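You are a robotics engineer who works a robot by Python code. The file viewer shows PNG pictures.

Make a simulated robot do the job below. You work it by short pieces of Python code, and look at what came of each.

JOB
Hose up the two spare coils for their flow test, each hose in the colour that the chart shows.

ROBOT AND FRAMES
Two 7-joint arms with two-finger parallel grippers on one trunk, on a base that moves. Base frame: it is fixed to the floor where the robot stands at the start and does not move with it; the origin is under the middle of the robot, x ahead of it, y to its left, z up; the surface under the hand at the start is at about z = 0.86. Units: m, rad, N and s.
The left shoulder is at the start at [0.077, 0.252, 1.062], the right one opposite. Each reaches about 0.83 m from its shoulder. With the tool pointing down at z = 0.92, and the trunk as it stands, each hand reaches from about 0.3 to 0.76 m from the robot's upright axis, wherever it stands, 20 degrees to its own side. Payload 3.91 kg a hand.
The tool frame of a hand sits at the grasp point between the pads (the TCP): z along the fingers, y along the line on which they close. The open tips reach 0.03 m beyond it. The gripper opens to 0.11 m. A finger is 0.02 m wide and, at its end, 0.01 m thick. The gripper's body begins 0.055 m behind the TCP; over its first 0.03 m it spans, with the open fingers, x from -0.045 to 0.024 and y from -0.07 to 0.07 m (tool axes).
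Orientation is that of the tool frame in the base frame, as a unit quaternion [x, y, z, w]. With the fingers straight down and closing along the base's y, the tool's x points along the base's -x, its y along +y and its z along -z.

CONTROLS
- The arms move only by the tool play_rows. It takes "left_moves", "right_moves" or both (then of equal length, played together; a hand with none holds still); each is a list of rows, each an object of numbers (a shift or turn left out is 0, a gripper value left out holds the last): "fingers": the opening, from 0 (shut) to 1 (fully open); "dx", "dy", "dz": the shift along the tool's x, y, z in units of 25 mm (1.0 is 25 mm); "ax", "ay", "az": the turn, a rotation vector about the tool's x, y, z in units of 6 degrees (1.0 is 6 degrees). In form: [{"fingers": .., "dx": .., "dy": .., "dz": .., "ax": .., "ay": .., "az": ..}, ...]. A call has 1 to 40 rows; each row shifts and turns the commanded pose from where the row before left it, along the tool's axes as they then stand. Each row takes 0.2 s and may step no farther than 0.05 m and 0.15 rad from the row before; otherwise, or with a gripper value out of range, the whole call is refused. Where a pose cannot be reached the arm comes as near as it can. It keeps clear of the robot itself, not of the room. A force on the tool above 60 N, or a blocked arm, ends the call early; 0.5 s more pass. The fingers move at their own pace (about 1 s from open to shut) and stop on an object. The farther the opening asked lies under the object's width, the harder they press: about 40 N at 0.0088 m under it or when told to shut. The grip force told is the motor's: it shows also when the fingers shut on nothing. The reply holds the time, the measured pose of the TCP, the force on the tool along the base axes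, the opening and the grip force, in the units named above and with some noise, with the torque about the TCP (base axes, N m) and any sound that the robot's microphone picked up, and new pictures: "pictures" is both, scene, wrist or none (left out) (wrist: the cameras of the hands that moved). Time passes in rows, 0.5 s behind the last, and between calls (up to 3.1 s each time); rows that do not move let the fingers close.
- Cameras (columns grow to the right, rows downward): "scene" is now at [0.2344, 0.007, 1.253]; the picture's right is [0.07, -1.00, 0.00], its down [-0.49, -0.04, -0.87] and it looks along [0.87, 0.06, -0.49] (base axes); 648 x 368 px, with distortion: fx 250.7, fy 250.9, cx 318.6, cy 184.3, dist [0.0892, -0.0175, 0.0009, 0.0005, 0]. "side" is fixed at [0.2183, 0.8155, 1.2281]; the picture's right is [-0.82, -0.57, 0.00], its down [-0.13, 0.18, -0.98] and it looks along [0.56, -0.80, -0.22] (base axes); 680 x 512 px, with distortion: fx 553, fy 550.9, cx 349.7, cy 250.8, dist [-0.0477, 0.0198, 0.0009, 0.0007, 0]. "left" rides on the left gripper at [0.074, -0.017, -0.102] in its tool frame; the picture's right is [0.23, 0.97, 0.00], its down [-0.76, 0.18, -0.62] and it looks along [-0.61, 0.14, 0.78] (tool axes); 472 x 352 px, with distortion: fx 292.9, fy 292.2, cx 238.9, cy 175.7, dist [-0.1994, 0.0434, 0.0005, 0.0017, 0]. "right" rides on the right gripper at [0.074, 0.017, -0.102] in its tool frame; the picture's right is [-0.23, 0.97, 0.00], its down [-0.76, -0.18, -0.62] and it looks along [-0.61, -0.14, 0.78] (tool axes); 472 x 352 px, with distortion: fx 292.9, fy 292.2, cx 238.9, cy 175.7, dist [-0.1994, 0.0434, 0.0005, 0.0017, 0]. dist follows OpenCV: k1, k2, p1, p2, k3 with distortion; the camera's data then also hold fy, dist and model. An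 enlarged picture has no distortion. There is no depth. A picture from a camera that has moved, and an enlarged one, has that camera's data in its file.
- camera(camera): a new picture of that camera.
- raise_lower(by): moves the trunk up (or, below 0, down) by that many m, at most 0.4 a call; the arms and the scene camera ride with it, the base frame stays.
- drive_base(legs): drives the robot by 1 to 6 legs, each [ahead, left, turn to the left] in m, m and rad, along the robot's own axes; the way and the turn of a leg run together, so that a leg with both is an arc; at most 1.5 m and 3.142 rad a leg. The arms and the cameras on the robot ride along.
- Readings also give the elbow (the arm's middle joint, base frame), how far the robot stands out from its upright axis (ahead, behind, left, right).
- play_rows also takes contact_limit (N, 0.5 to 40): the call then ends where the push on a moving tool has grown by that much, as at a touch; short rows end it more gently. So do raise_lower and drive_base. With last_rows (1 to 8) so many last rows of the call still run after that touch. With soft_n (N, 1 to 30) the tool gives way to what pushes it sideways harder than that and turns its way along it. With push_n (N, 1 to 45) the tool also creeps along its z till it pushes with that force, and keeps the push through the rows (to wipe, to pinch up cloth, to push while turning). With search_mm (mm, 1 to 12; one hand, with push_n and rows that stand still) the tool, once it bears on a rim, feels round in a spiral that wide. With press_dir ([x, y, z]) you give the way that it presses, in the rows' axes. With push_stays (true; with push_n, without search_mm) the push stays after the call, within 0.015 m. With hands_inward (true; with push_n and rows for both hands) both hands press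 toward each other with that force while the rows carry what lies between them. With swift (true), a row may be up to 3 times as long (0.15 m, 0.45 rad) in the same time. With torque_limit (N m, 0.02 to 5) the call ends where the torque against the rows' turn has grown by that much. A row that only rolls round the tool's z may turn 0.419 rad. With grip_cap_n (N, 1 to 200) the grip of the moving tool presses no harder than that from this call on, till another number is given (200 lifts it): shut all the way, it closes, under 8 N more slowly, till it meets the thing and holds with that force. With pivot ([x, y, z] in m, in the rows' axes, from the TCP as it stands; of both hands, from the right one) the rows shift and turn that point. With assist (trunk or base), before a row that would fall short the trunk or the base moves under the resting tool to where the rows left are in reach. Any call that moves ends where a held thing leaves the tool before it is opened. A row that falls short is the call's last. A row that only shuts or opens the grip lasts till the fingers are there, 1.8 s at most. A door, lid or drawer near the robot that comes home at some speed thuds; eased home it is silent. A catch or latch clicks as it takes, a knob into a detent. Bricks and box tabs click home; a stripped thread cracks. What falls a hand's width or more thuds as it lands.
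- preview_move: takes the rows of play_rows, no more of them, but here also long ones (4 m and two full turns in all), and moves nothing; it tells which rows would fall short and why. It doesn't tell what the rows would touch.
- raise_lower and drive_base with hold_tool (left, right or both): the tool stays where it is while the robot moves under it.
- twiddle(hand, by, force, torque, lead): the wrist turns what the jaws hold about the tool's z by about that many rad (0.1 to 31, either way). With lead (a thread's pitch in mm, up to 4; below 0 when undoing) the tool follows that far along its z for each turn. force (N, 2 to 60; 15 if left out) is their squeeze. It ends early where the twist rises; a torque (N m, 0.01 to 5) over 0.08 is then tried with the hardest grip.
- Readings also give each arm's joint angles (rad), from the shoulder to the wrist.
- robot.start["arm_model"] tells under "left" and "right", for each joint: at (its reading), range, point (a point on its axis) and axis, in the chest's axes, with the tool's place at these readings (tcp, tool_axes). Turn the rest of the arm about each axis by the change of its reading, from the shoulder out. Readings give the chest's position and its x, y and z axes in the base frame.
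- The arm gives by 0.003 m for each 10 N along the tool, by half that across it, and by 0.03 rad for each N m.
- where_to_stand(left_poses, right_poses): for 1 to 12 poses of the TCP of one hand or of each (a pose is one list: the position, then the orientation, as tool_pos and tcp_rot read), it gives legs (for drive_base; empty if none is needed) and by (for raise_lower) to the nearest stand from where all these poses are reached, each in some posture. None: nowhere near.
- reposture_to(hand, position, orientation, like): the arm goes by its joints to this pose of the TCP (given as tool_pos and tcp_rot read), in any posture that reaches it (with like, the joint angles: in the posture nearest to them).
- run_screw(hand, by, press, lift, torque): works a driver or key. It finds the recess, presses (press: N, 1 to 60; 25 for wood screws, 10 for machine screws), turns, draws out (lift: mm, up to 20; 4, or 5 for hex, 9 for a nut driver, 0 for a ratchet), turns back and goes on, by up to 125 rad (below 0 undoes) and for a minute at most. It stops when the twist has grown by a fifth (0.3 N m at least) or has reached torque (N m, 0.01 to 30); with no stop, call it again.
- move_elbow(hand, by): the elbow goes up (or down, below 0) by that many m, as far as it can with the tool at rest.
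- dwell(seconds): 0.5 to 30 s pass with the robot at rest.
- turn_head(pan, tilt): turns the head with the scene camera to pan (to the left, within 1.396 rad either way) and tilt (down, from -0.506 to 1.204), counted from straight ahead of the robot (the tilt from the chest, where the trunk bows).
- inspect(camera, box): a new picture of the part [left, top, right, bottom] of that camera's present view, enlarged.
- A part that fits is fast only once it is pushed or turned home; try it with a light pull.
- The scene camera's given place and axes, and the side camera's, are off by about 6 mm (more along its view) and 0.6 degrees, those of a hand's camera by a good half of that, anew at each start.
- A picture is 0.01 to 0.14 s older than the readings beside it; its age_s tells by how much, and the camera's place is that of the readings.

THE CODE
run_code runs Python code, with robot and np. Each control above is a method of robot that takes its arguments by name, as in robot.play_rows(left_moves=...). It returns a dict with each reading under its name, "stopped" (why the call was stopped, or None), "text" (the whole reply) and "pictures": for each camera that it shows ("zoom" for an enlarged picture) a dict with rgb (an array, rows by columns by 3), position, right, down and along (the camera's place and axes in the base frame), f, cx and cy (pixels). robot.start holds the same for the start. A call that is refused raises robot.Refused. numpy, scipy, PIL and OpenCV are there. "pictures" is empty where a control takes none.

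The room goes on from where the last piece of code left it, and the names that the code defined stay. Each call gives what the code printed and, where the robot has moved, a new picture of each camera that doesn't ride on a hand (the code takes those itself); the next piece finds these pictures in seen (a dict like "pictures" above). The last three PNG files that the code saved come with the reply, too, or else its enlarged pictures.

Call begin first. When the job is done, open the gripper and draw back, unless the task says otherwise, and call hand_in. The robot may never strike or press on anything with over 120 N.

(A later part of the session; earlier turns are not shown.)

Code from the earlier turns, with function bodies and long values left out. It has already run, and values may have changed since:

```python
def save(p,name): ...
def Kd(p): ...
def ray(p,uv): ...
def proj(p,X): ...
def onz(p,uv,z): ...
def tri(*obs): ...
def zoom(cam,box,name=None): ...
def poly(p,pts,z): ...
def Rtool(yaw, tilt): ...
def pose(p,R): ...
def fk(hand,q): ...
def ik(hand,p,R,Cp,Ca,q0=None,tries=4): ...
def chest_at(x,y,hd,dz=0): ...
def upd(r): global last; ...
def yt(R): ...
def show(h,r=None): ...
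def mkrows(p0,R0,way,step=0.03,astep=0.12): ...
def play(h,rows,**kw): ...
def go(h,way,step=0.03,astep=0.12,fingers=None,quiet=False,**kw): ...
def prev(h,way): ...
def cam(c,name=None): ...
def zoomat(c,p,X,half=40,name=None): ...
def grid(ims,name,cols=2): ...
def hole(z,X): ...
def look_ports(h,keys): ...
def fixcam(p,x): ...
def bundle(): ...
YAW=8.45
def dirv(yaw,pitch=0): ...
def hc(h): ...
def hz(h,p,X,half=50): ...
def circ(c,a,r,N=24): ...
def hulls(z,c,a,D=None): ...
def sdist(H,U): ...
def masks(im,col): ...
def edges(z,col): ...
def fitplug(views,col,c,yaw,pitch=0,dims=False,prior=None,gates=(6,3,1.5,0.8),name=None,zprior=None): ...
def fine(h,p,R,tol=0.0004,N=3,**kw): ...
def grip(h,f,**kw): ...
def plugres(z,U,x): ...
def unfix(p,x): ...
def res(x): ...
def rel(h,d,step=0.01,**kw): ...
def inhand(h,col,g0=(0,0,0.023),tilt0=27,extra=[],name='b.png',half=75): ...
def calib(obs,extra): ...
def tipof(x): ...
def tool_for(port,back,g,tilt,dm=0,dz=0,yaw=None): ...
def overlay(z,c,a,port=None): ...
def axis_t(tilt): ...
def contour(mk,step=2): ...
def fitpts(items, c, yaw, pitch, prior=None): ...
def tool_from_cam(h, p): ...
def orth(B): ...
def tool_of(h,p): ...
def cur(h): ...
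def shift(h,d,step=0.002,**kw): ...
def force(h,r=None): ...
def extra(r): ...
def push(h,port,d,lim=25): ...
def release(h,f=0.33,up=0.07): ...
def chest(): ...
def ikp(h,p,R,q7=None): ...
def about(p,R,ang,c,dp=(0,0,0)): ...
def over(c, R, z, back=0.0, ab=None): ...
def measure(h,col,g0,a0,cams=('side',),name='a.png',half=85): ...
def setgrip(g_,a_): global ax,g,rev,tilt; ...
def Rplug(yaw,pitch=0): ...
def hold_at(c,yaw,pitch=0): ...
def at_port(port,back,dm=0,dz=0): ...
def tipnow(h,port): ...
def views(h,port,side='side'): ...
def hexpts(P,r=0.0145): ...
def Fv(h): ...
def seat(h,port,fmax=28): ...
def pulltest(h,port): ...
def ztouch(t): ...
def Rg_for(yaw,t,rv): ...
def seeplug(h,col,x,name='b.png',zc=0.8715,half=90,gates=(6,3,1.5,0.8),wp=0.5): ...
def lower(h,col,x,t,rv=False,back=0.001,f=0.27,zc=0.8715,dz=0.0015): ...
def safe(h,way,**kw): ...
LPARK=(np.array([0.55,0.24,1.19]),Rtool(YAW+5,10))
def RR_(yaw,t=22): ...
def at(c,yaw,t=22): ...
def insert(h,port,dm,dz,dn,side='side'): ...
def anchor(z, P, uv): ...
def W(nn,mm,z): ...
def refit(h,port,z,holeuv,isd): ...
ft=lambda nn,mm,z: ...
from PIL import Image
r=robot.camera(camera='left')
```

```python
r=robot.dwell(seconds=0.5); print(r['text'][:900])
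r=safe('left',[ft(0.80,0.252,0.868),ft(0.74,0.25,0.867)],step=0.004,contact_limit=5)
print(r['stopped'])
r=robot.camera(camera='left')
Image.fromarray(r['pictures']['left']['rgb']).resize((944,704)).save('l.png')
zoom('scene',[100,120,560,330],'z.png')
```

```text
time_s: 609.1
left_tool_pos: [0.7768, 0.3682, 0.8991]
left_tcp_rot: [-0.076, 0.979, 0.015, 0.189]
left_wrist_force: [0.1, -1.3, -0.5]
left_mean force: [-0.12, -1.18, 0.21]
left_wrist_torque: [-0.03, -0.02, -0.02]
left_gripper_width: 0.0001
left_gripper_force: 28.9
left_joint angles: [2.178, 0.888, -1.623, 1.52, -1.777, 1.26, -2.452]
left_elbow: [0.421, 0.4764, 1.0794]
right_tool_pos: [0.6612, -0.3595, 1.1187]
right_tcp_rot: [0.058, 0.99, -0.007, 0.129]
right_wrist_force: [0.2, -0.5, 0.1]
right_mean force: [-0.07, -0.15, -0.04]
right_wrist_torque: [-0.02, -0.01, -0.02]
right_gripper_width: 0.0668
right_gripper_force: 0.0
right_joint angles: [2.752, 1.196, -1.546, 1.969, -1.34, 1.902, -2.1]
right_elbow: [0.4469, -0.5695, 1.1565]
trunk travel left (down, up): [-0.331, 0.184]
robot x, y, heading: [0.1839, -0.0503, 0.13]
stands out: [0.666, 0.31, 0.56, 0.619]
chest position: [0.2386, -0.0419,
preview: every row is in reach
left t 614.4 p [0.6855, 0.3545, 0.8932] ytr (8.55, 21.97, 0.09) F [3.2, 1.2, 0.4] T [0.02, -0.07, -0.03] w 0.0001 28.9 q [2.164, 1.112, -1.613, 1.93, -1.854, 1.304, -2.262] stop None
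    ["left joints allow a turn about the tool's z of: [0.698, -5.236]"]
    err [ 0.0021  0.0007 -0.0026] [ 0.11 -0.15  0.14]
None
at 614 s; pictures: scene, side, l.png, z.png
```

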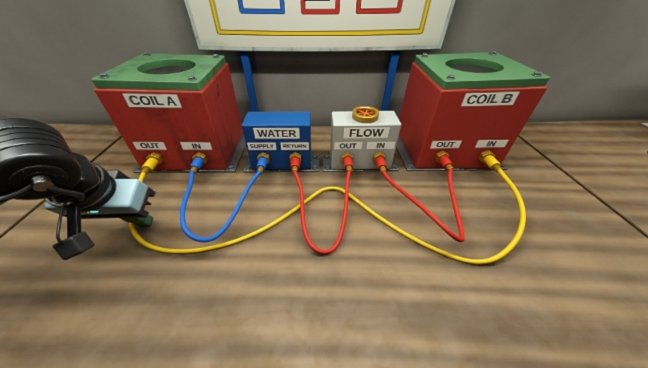

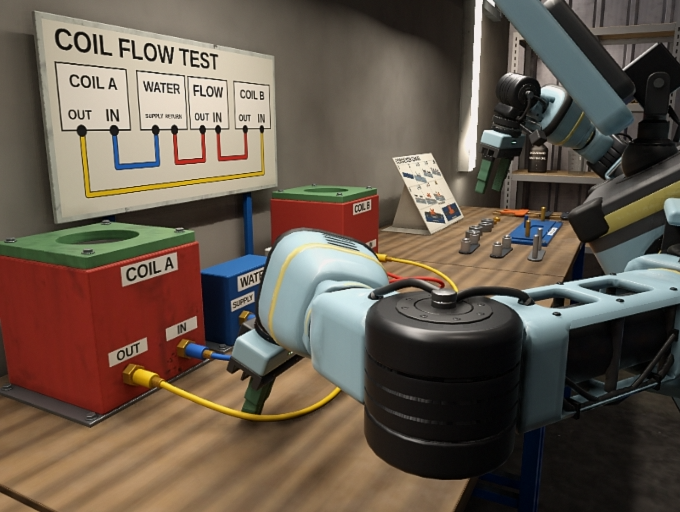

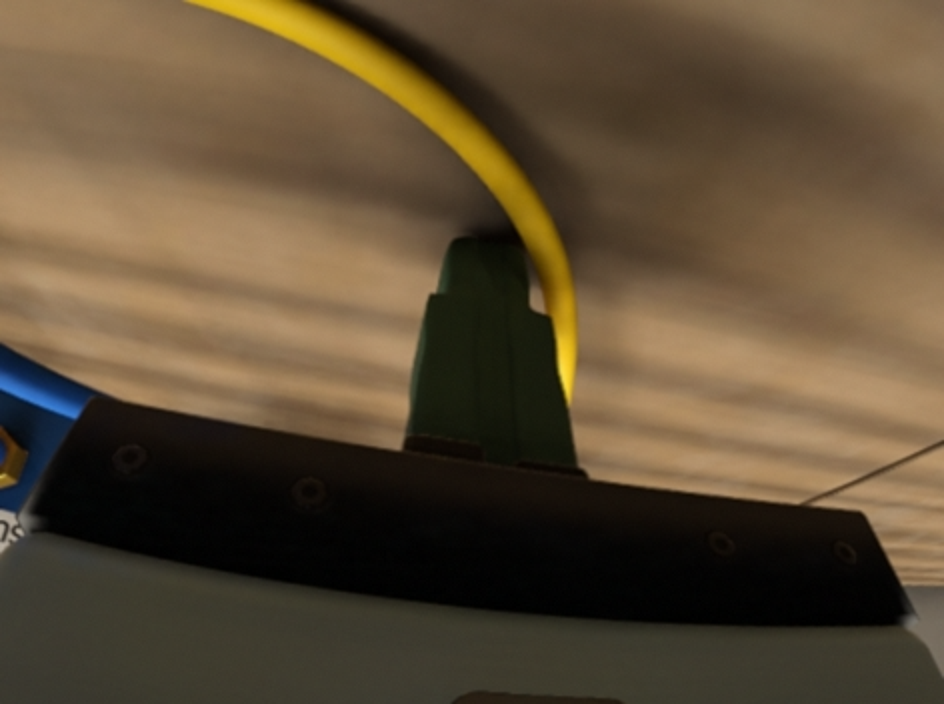

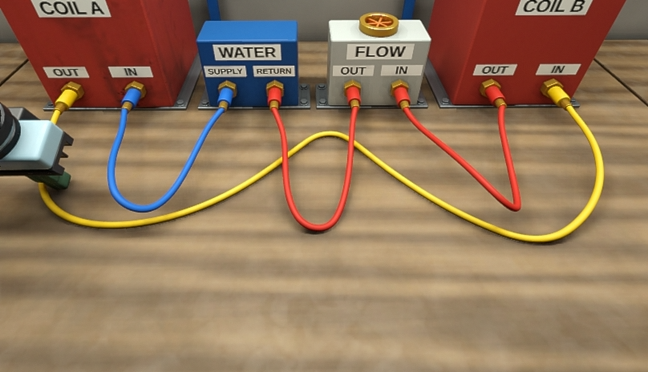

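```python
r=safe('left',[ft(0.755,0.238,0.872),ft(0.765,0.238,0.92)],step=0.005,contact_limit=6)
print(r['stopped'])
if not r['stopped']:
    r=safe('left',[ft(0.76,0.24,1.0)],step=0.02)
robot.dwell(seconds=3)
zoom('scene',[100,120,560,330],'z.png')
```

```text
preview: every row is in reach
left t 617.7 p [0.7079, 0.3461, 0.9476] ytr (8.17, 21.85, -0.06) F [0.1, -0.3, 0.1] T [0.0, 0.0, 0.0] w 0.0001 27.9 q [2.26, 1.03, -1.576, 1.829, -1.756, 1.396, -2.314] stop None
    ["left joints allow a turn about the tool's z of: [0.698, -5.236]"]
    err [-0.0002  0.0011  0.0006] [ 0.01  0.02 -0.27]
None
preview: every row is in reach
left t 619.0 p [0.7042, 0.3454, 1.0284] ytr (8.64, 21.49, -0.01) F [-1.0, 0.7, 0.6] T [-0.01, -0.02, 0.04] w 0.0001 28.6 q [2.386, 0.993, -1.475, 1.765, -1.642, 1.583, -2.354] stop None
    ["left joints allow a turn about the tool's z of: [0.524, -5.236]"]
    err [-0.001  -0.0009  0.001 ] [-0.1   0.42  0.12]
at 622 s; pictures: scene, side, z.png
```

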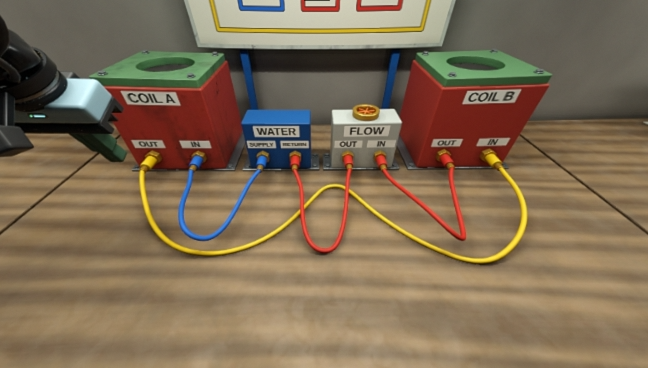

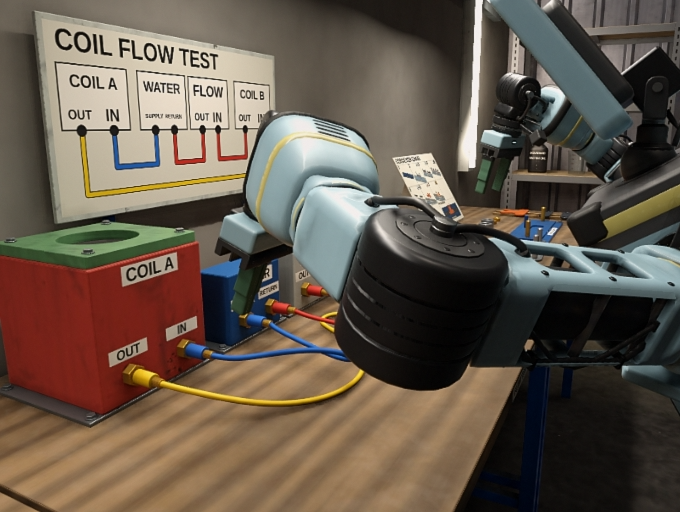

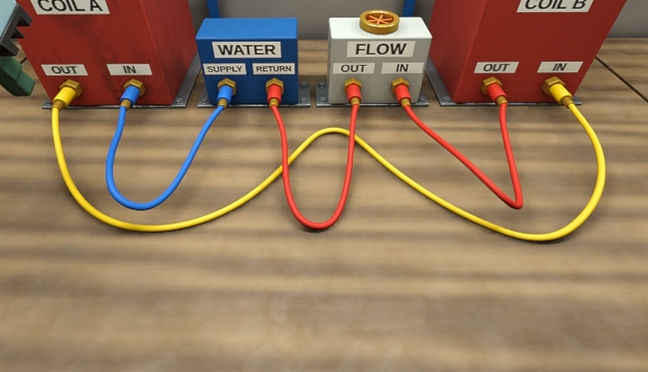

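```python
r=safe('left',[LPARK],fingers=0.6)
robot.dwell(seconds=5)
zoom('scene',[125,125,325,255],'a.png')
zoom('scene',[320,125,560,285],'b.png')
zoom('side',[105,270,345,420],'c.png')
```

```text
preview: every row is in reach
left t 624.3 p [0.5492, 0.2411, 1.1878] ytr (13.14, 10.15, -0.13) F [0.1, -0.4, -0.3] T [0.02, -0.01, -0.01] w 0.0656 0.1 q [2.777, 0.836, -1.344, 1.871, -1.072, 2.011, -1.864] stop None
    ["left joints allow a turn about the tool's z of: [1.047, -4.887]"]
    err [ 0.0006  0.0002 -0.0025] [ 0.05 -0.35 -0.37]
at 629 s; pictures: scene, side, a.png, b.png, c.png
```

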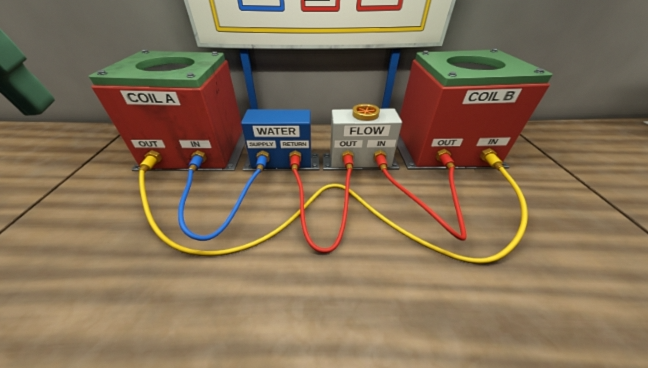

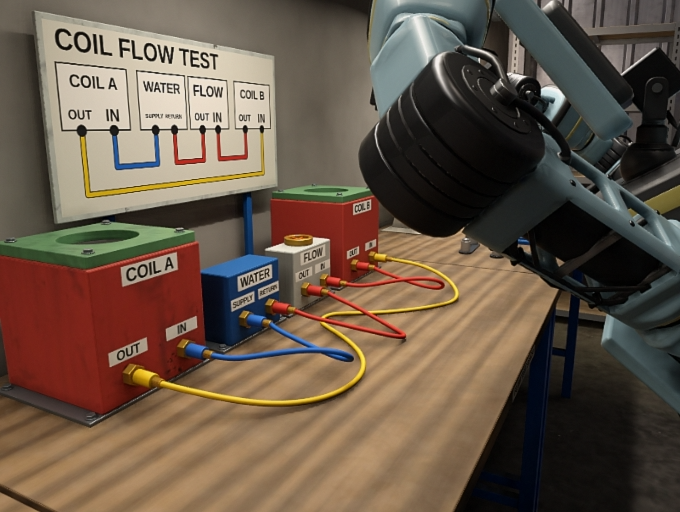

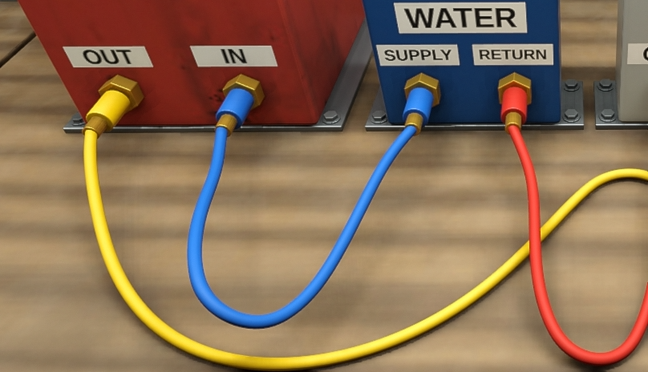

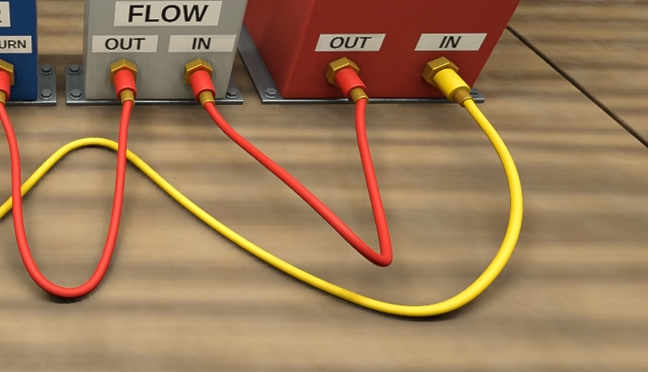

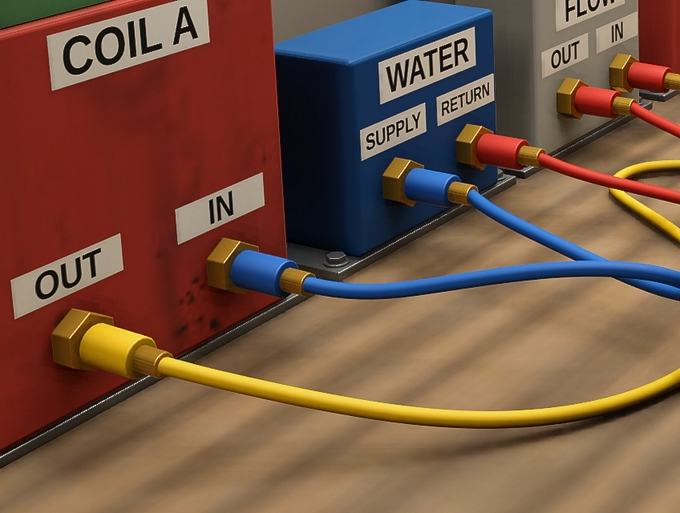

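```python
zoom('side',[290,225,470,345],'a.png')
zoom('side',[30,5,290,225],'b.png')
```

```text
at 629 s; pictures: a.png, b.png
```

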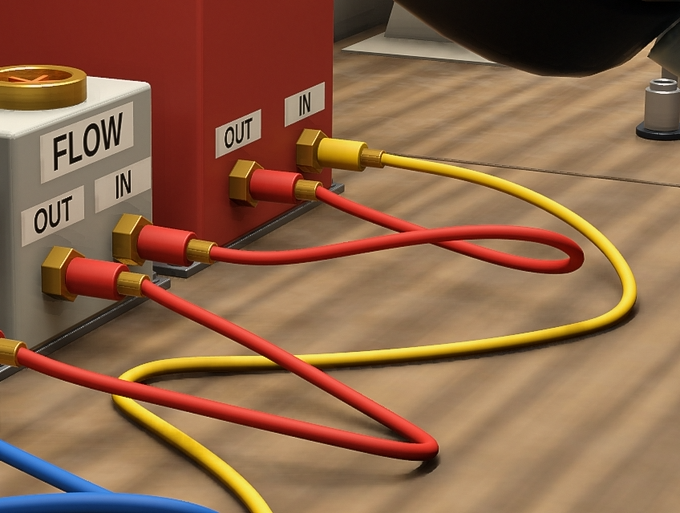

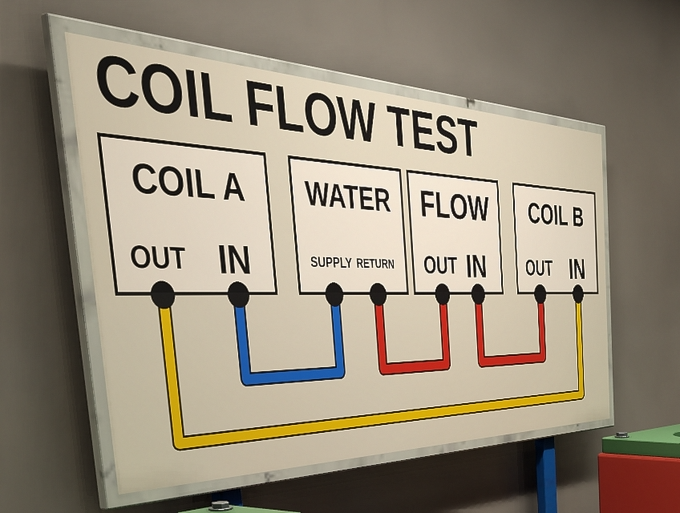

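Request:
hand_in()

```text
Handed in.
```

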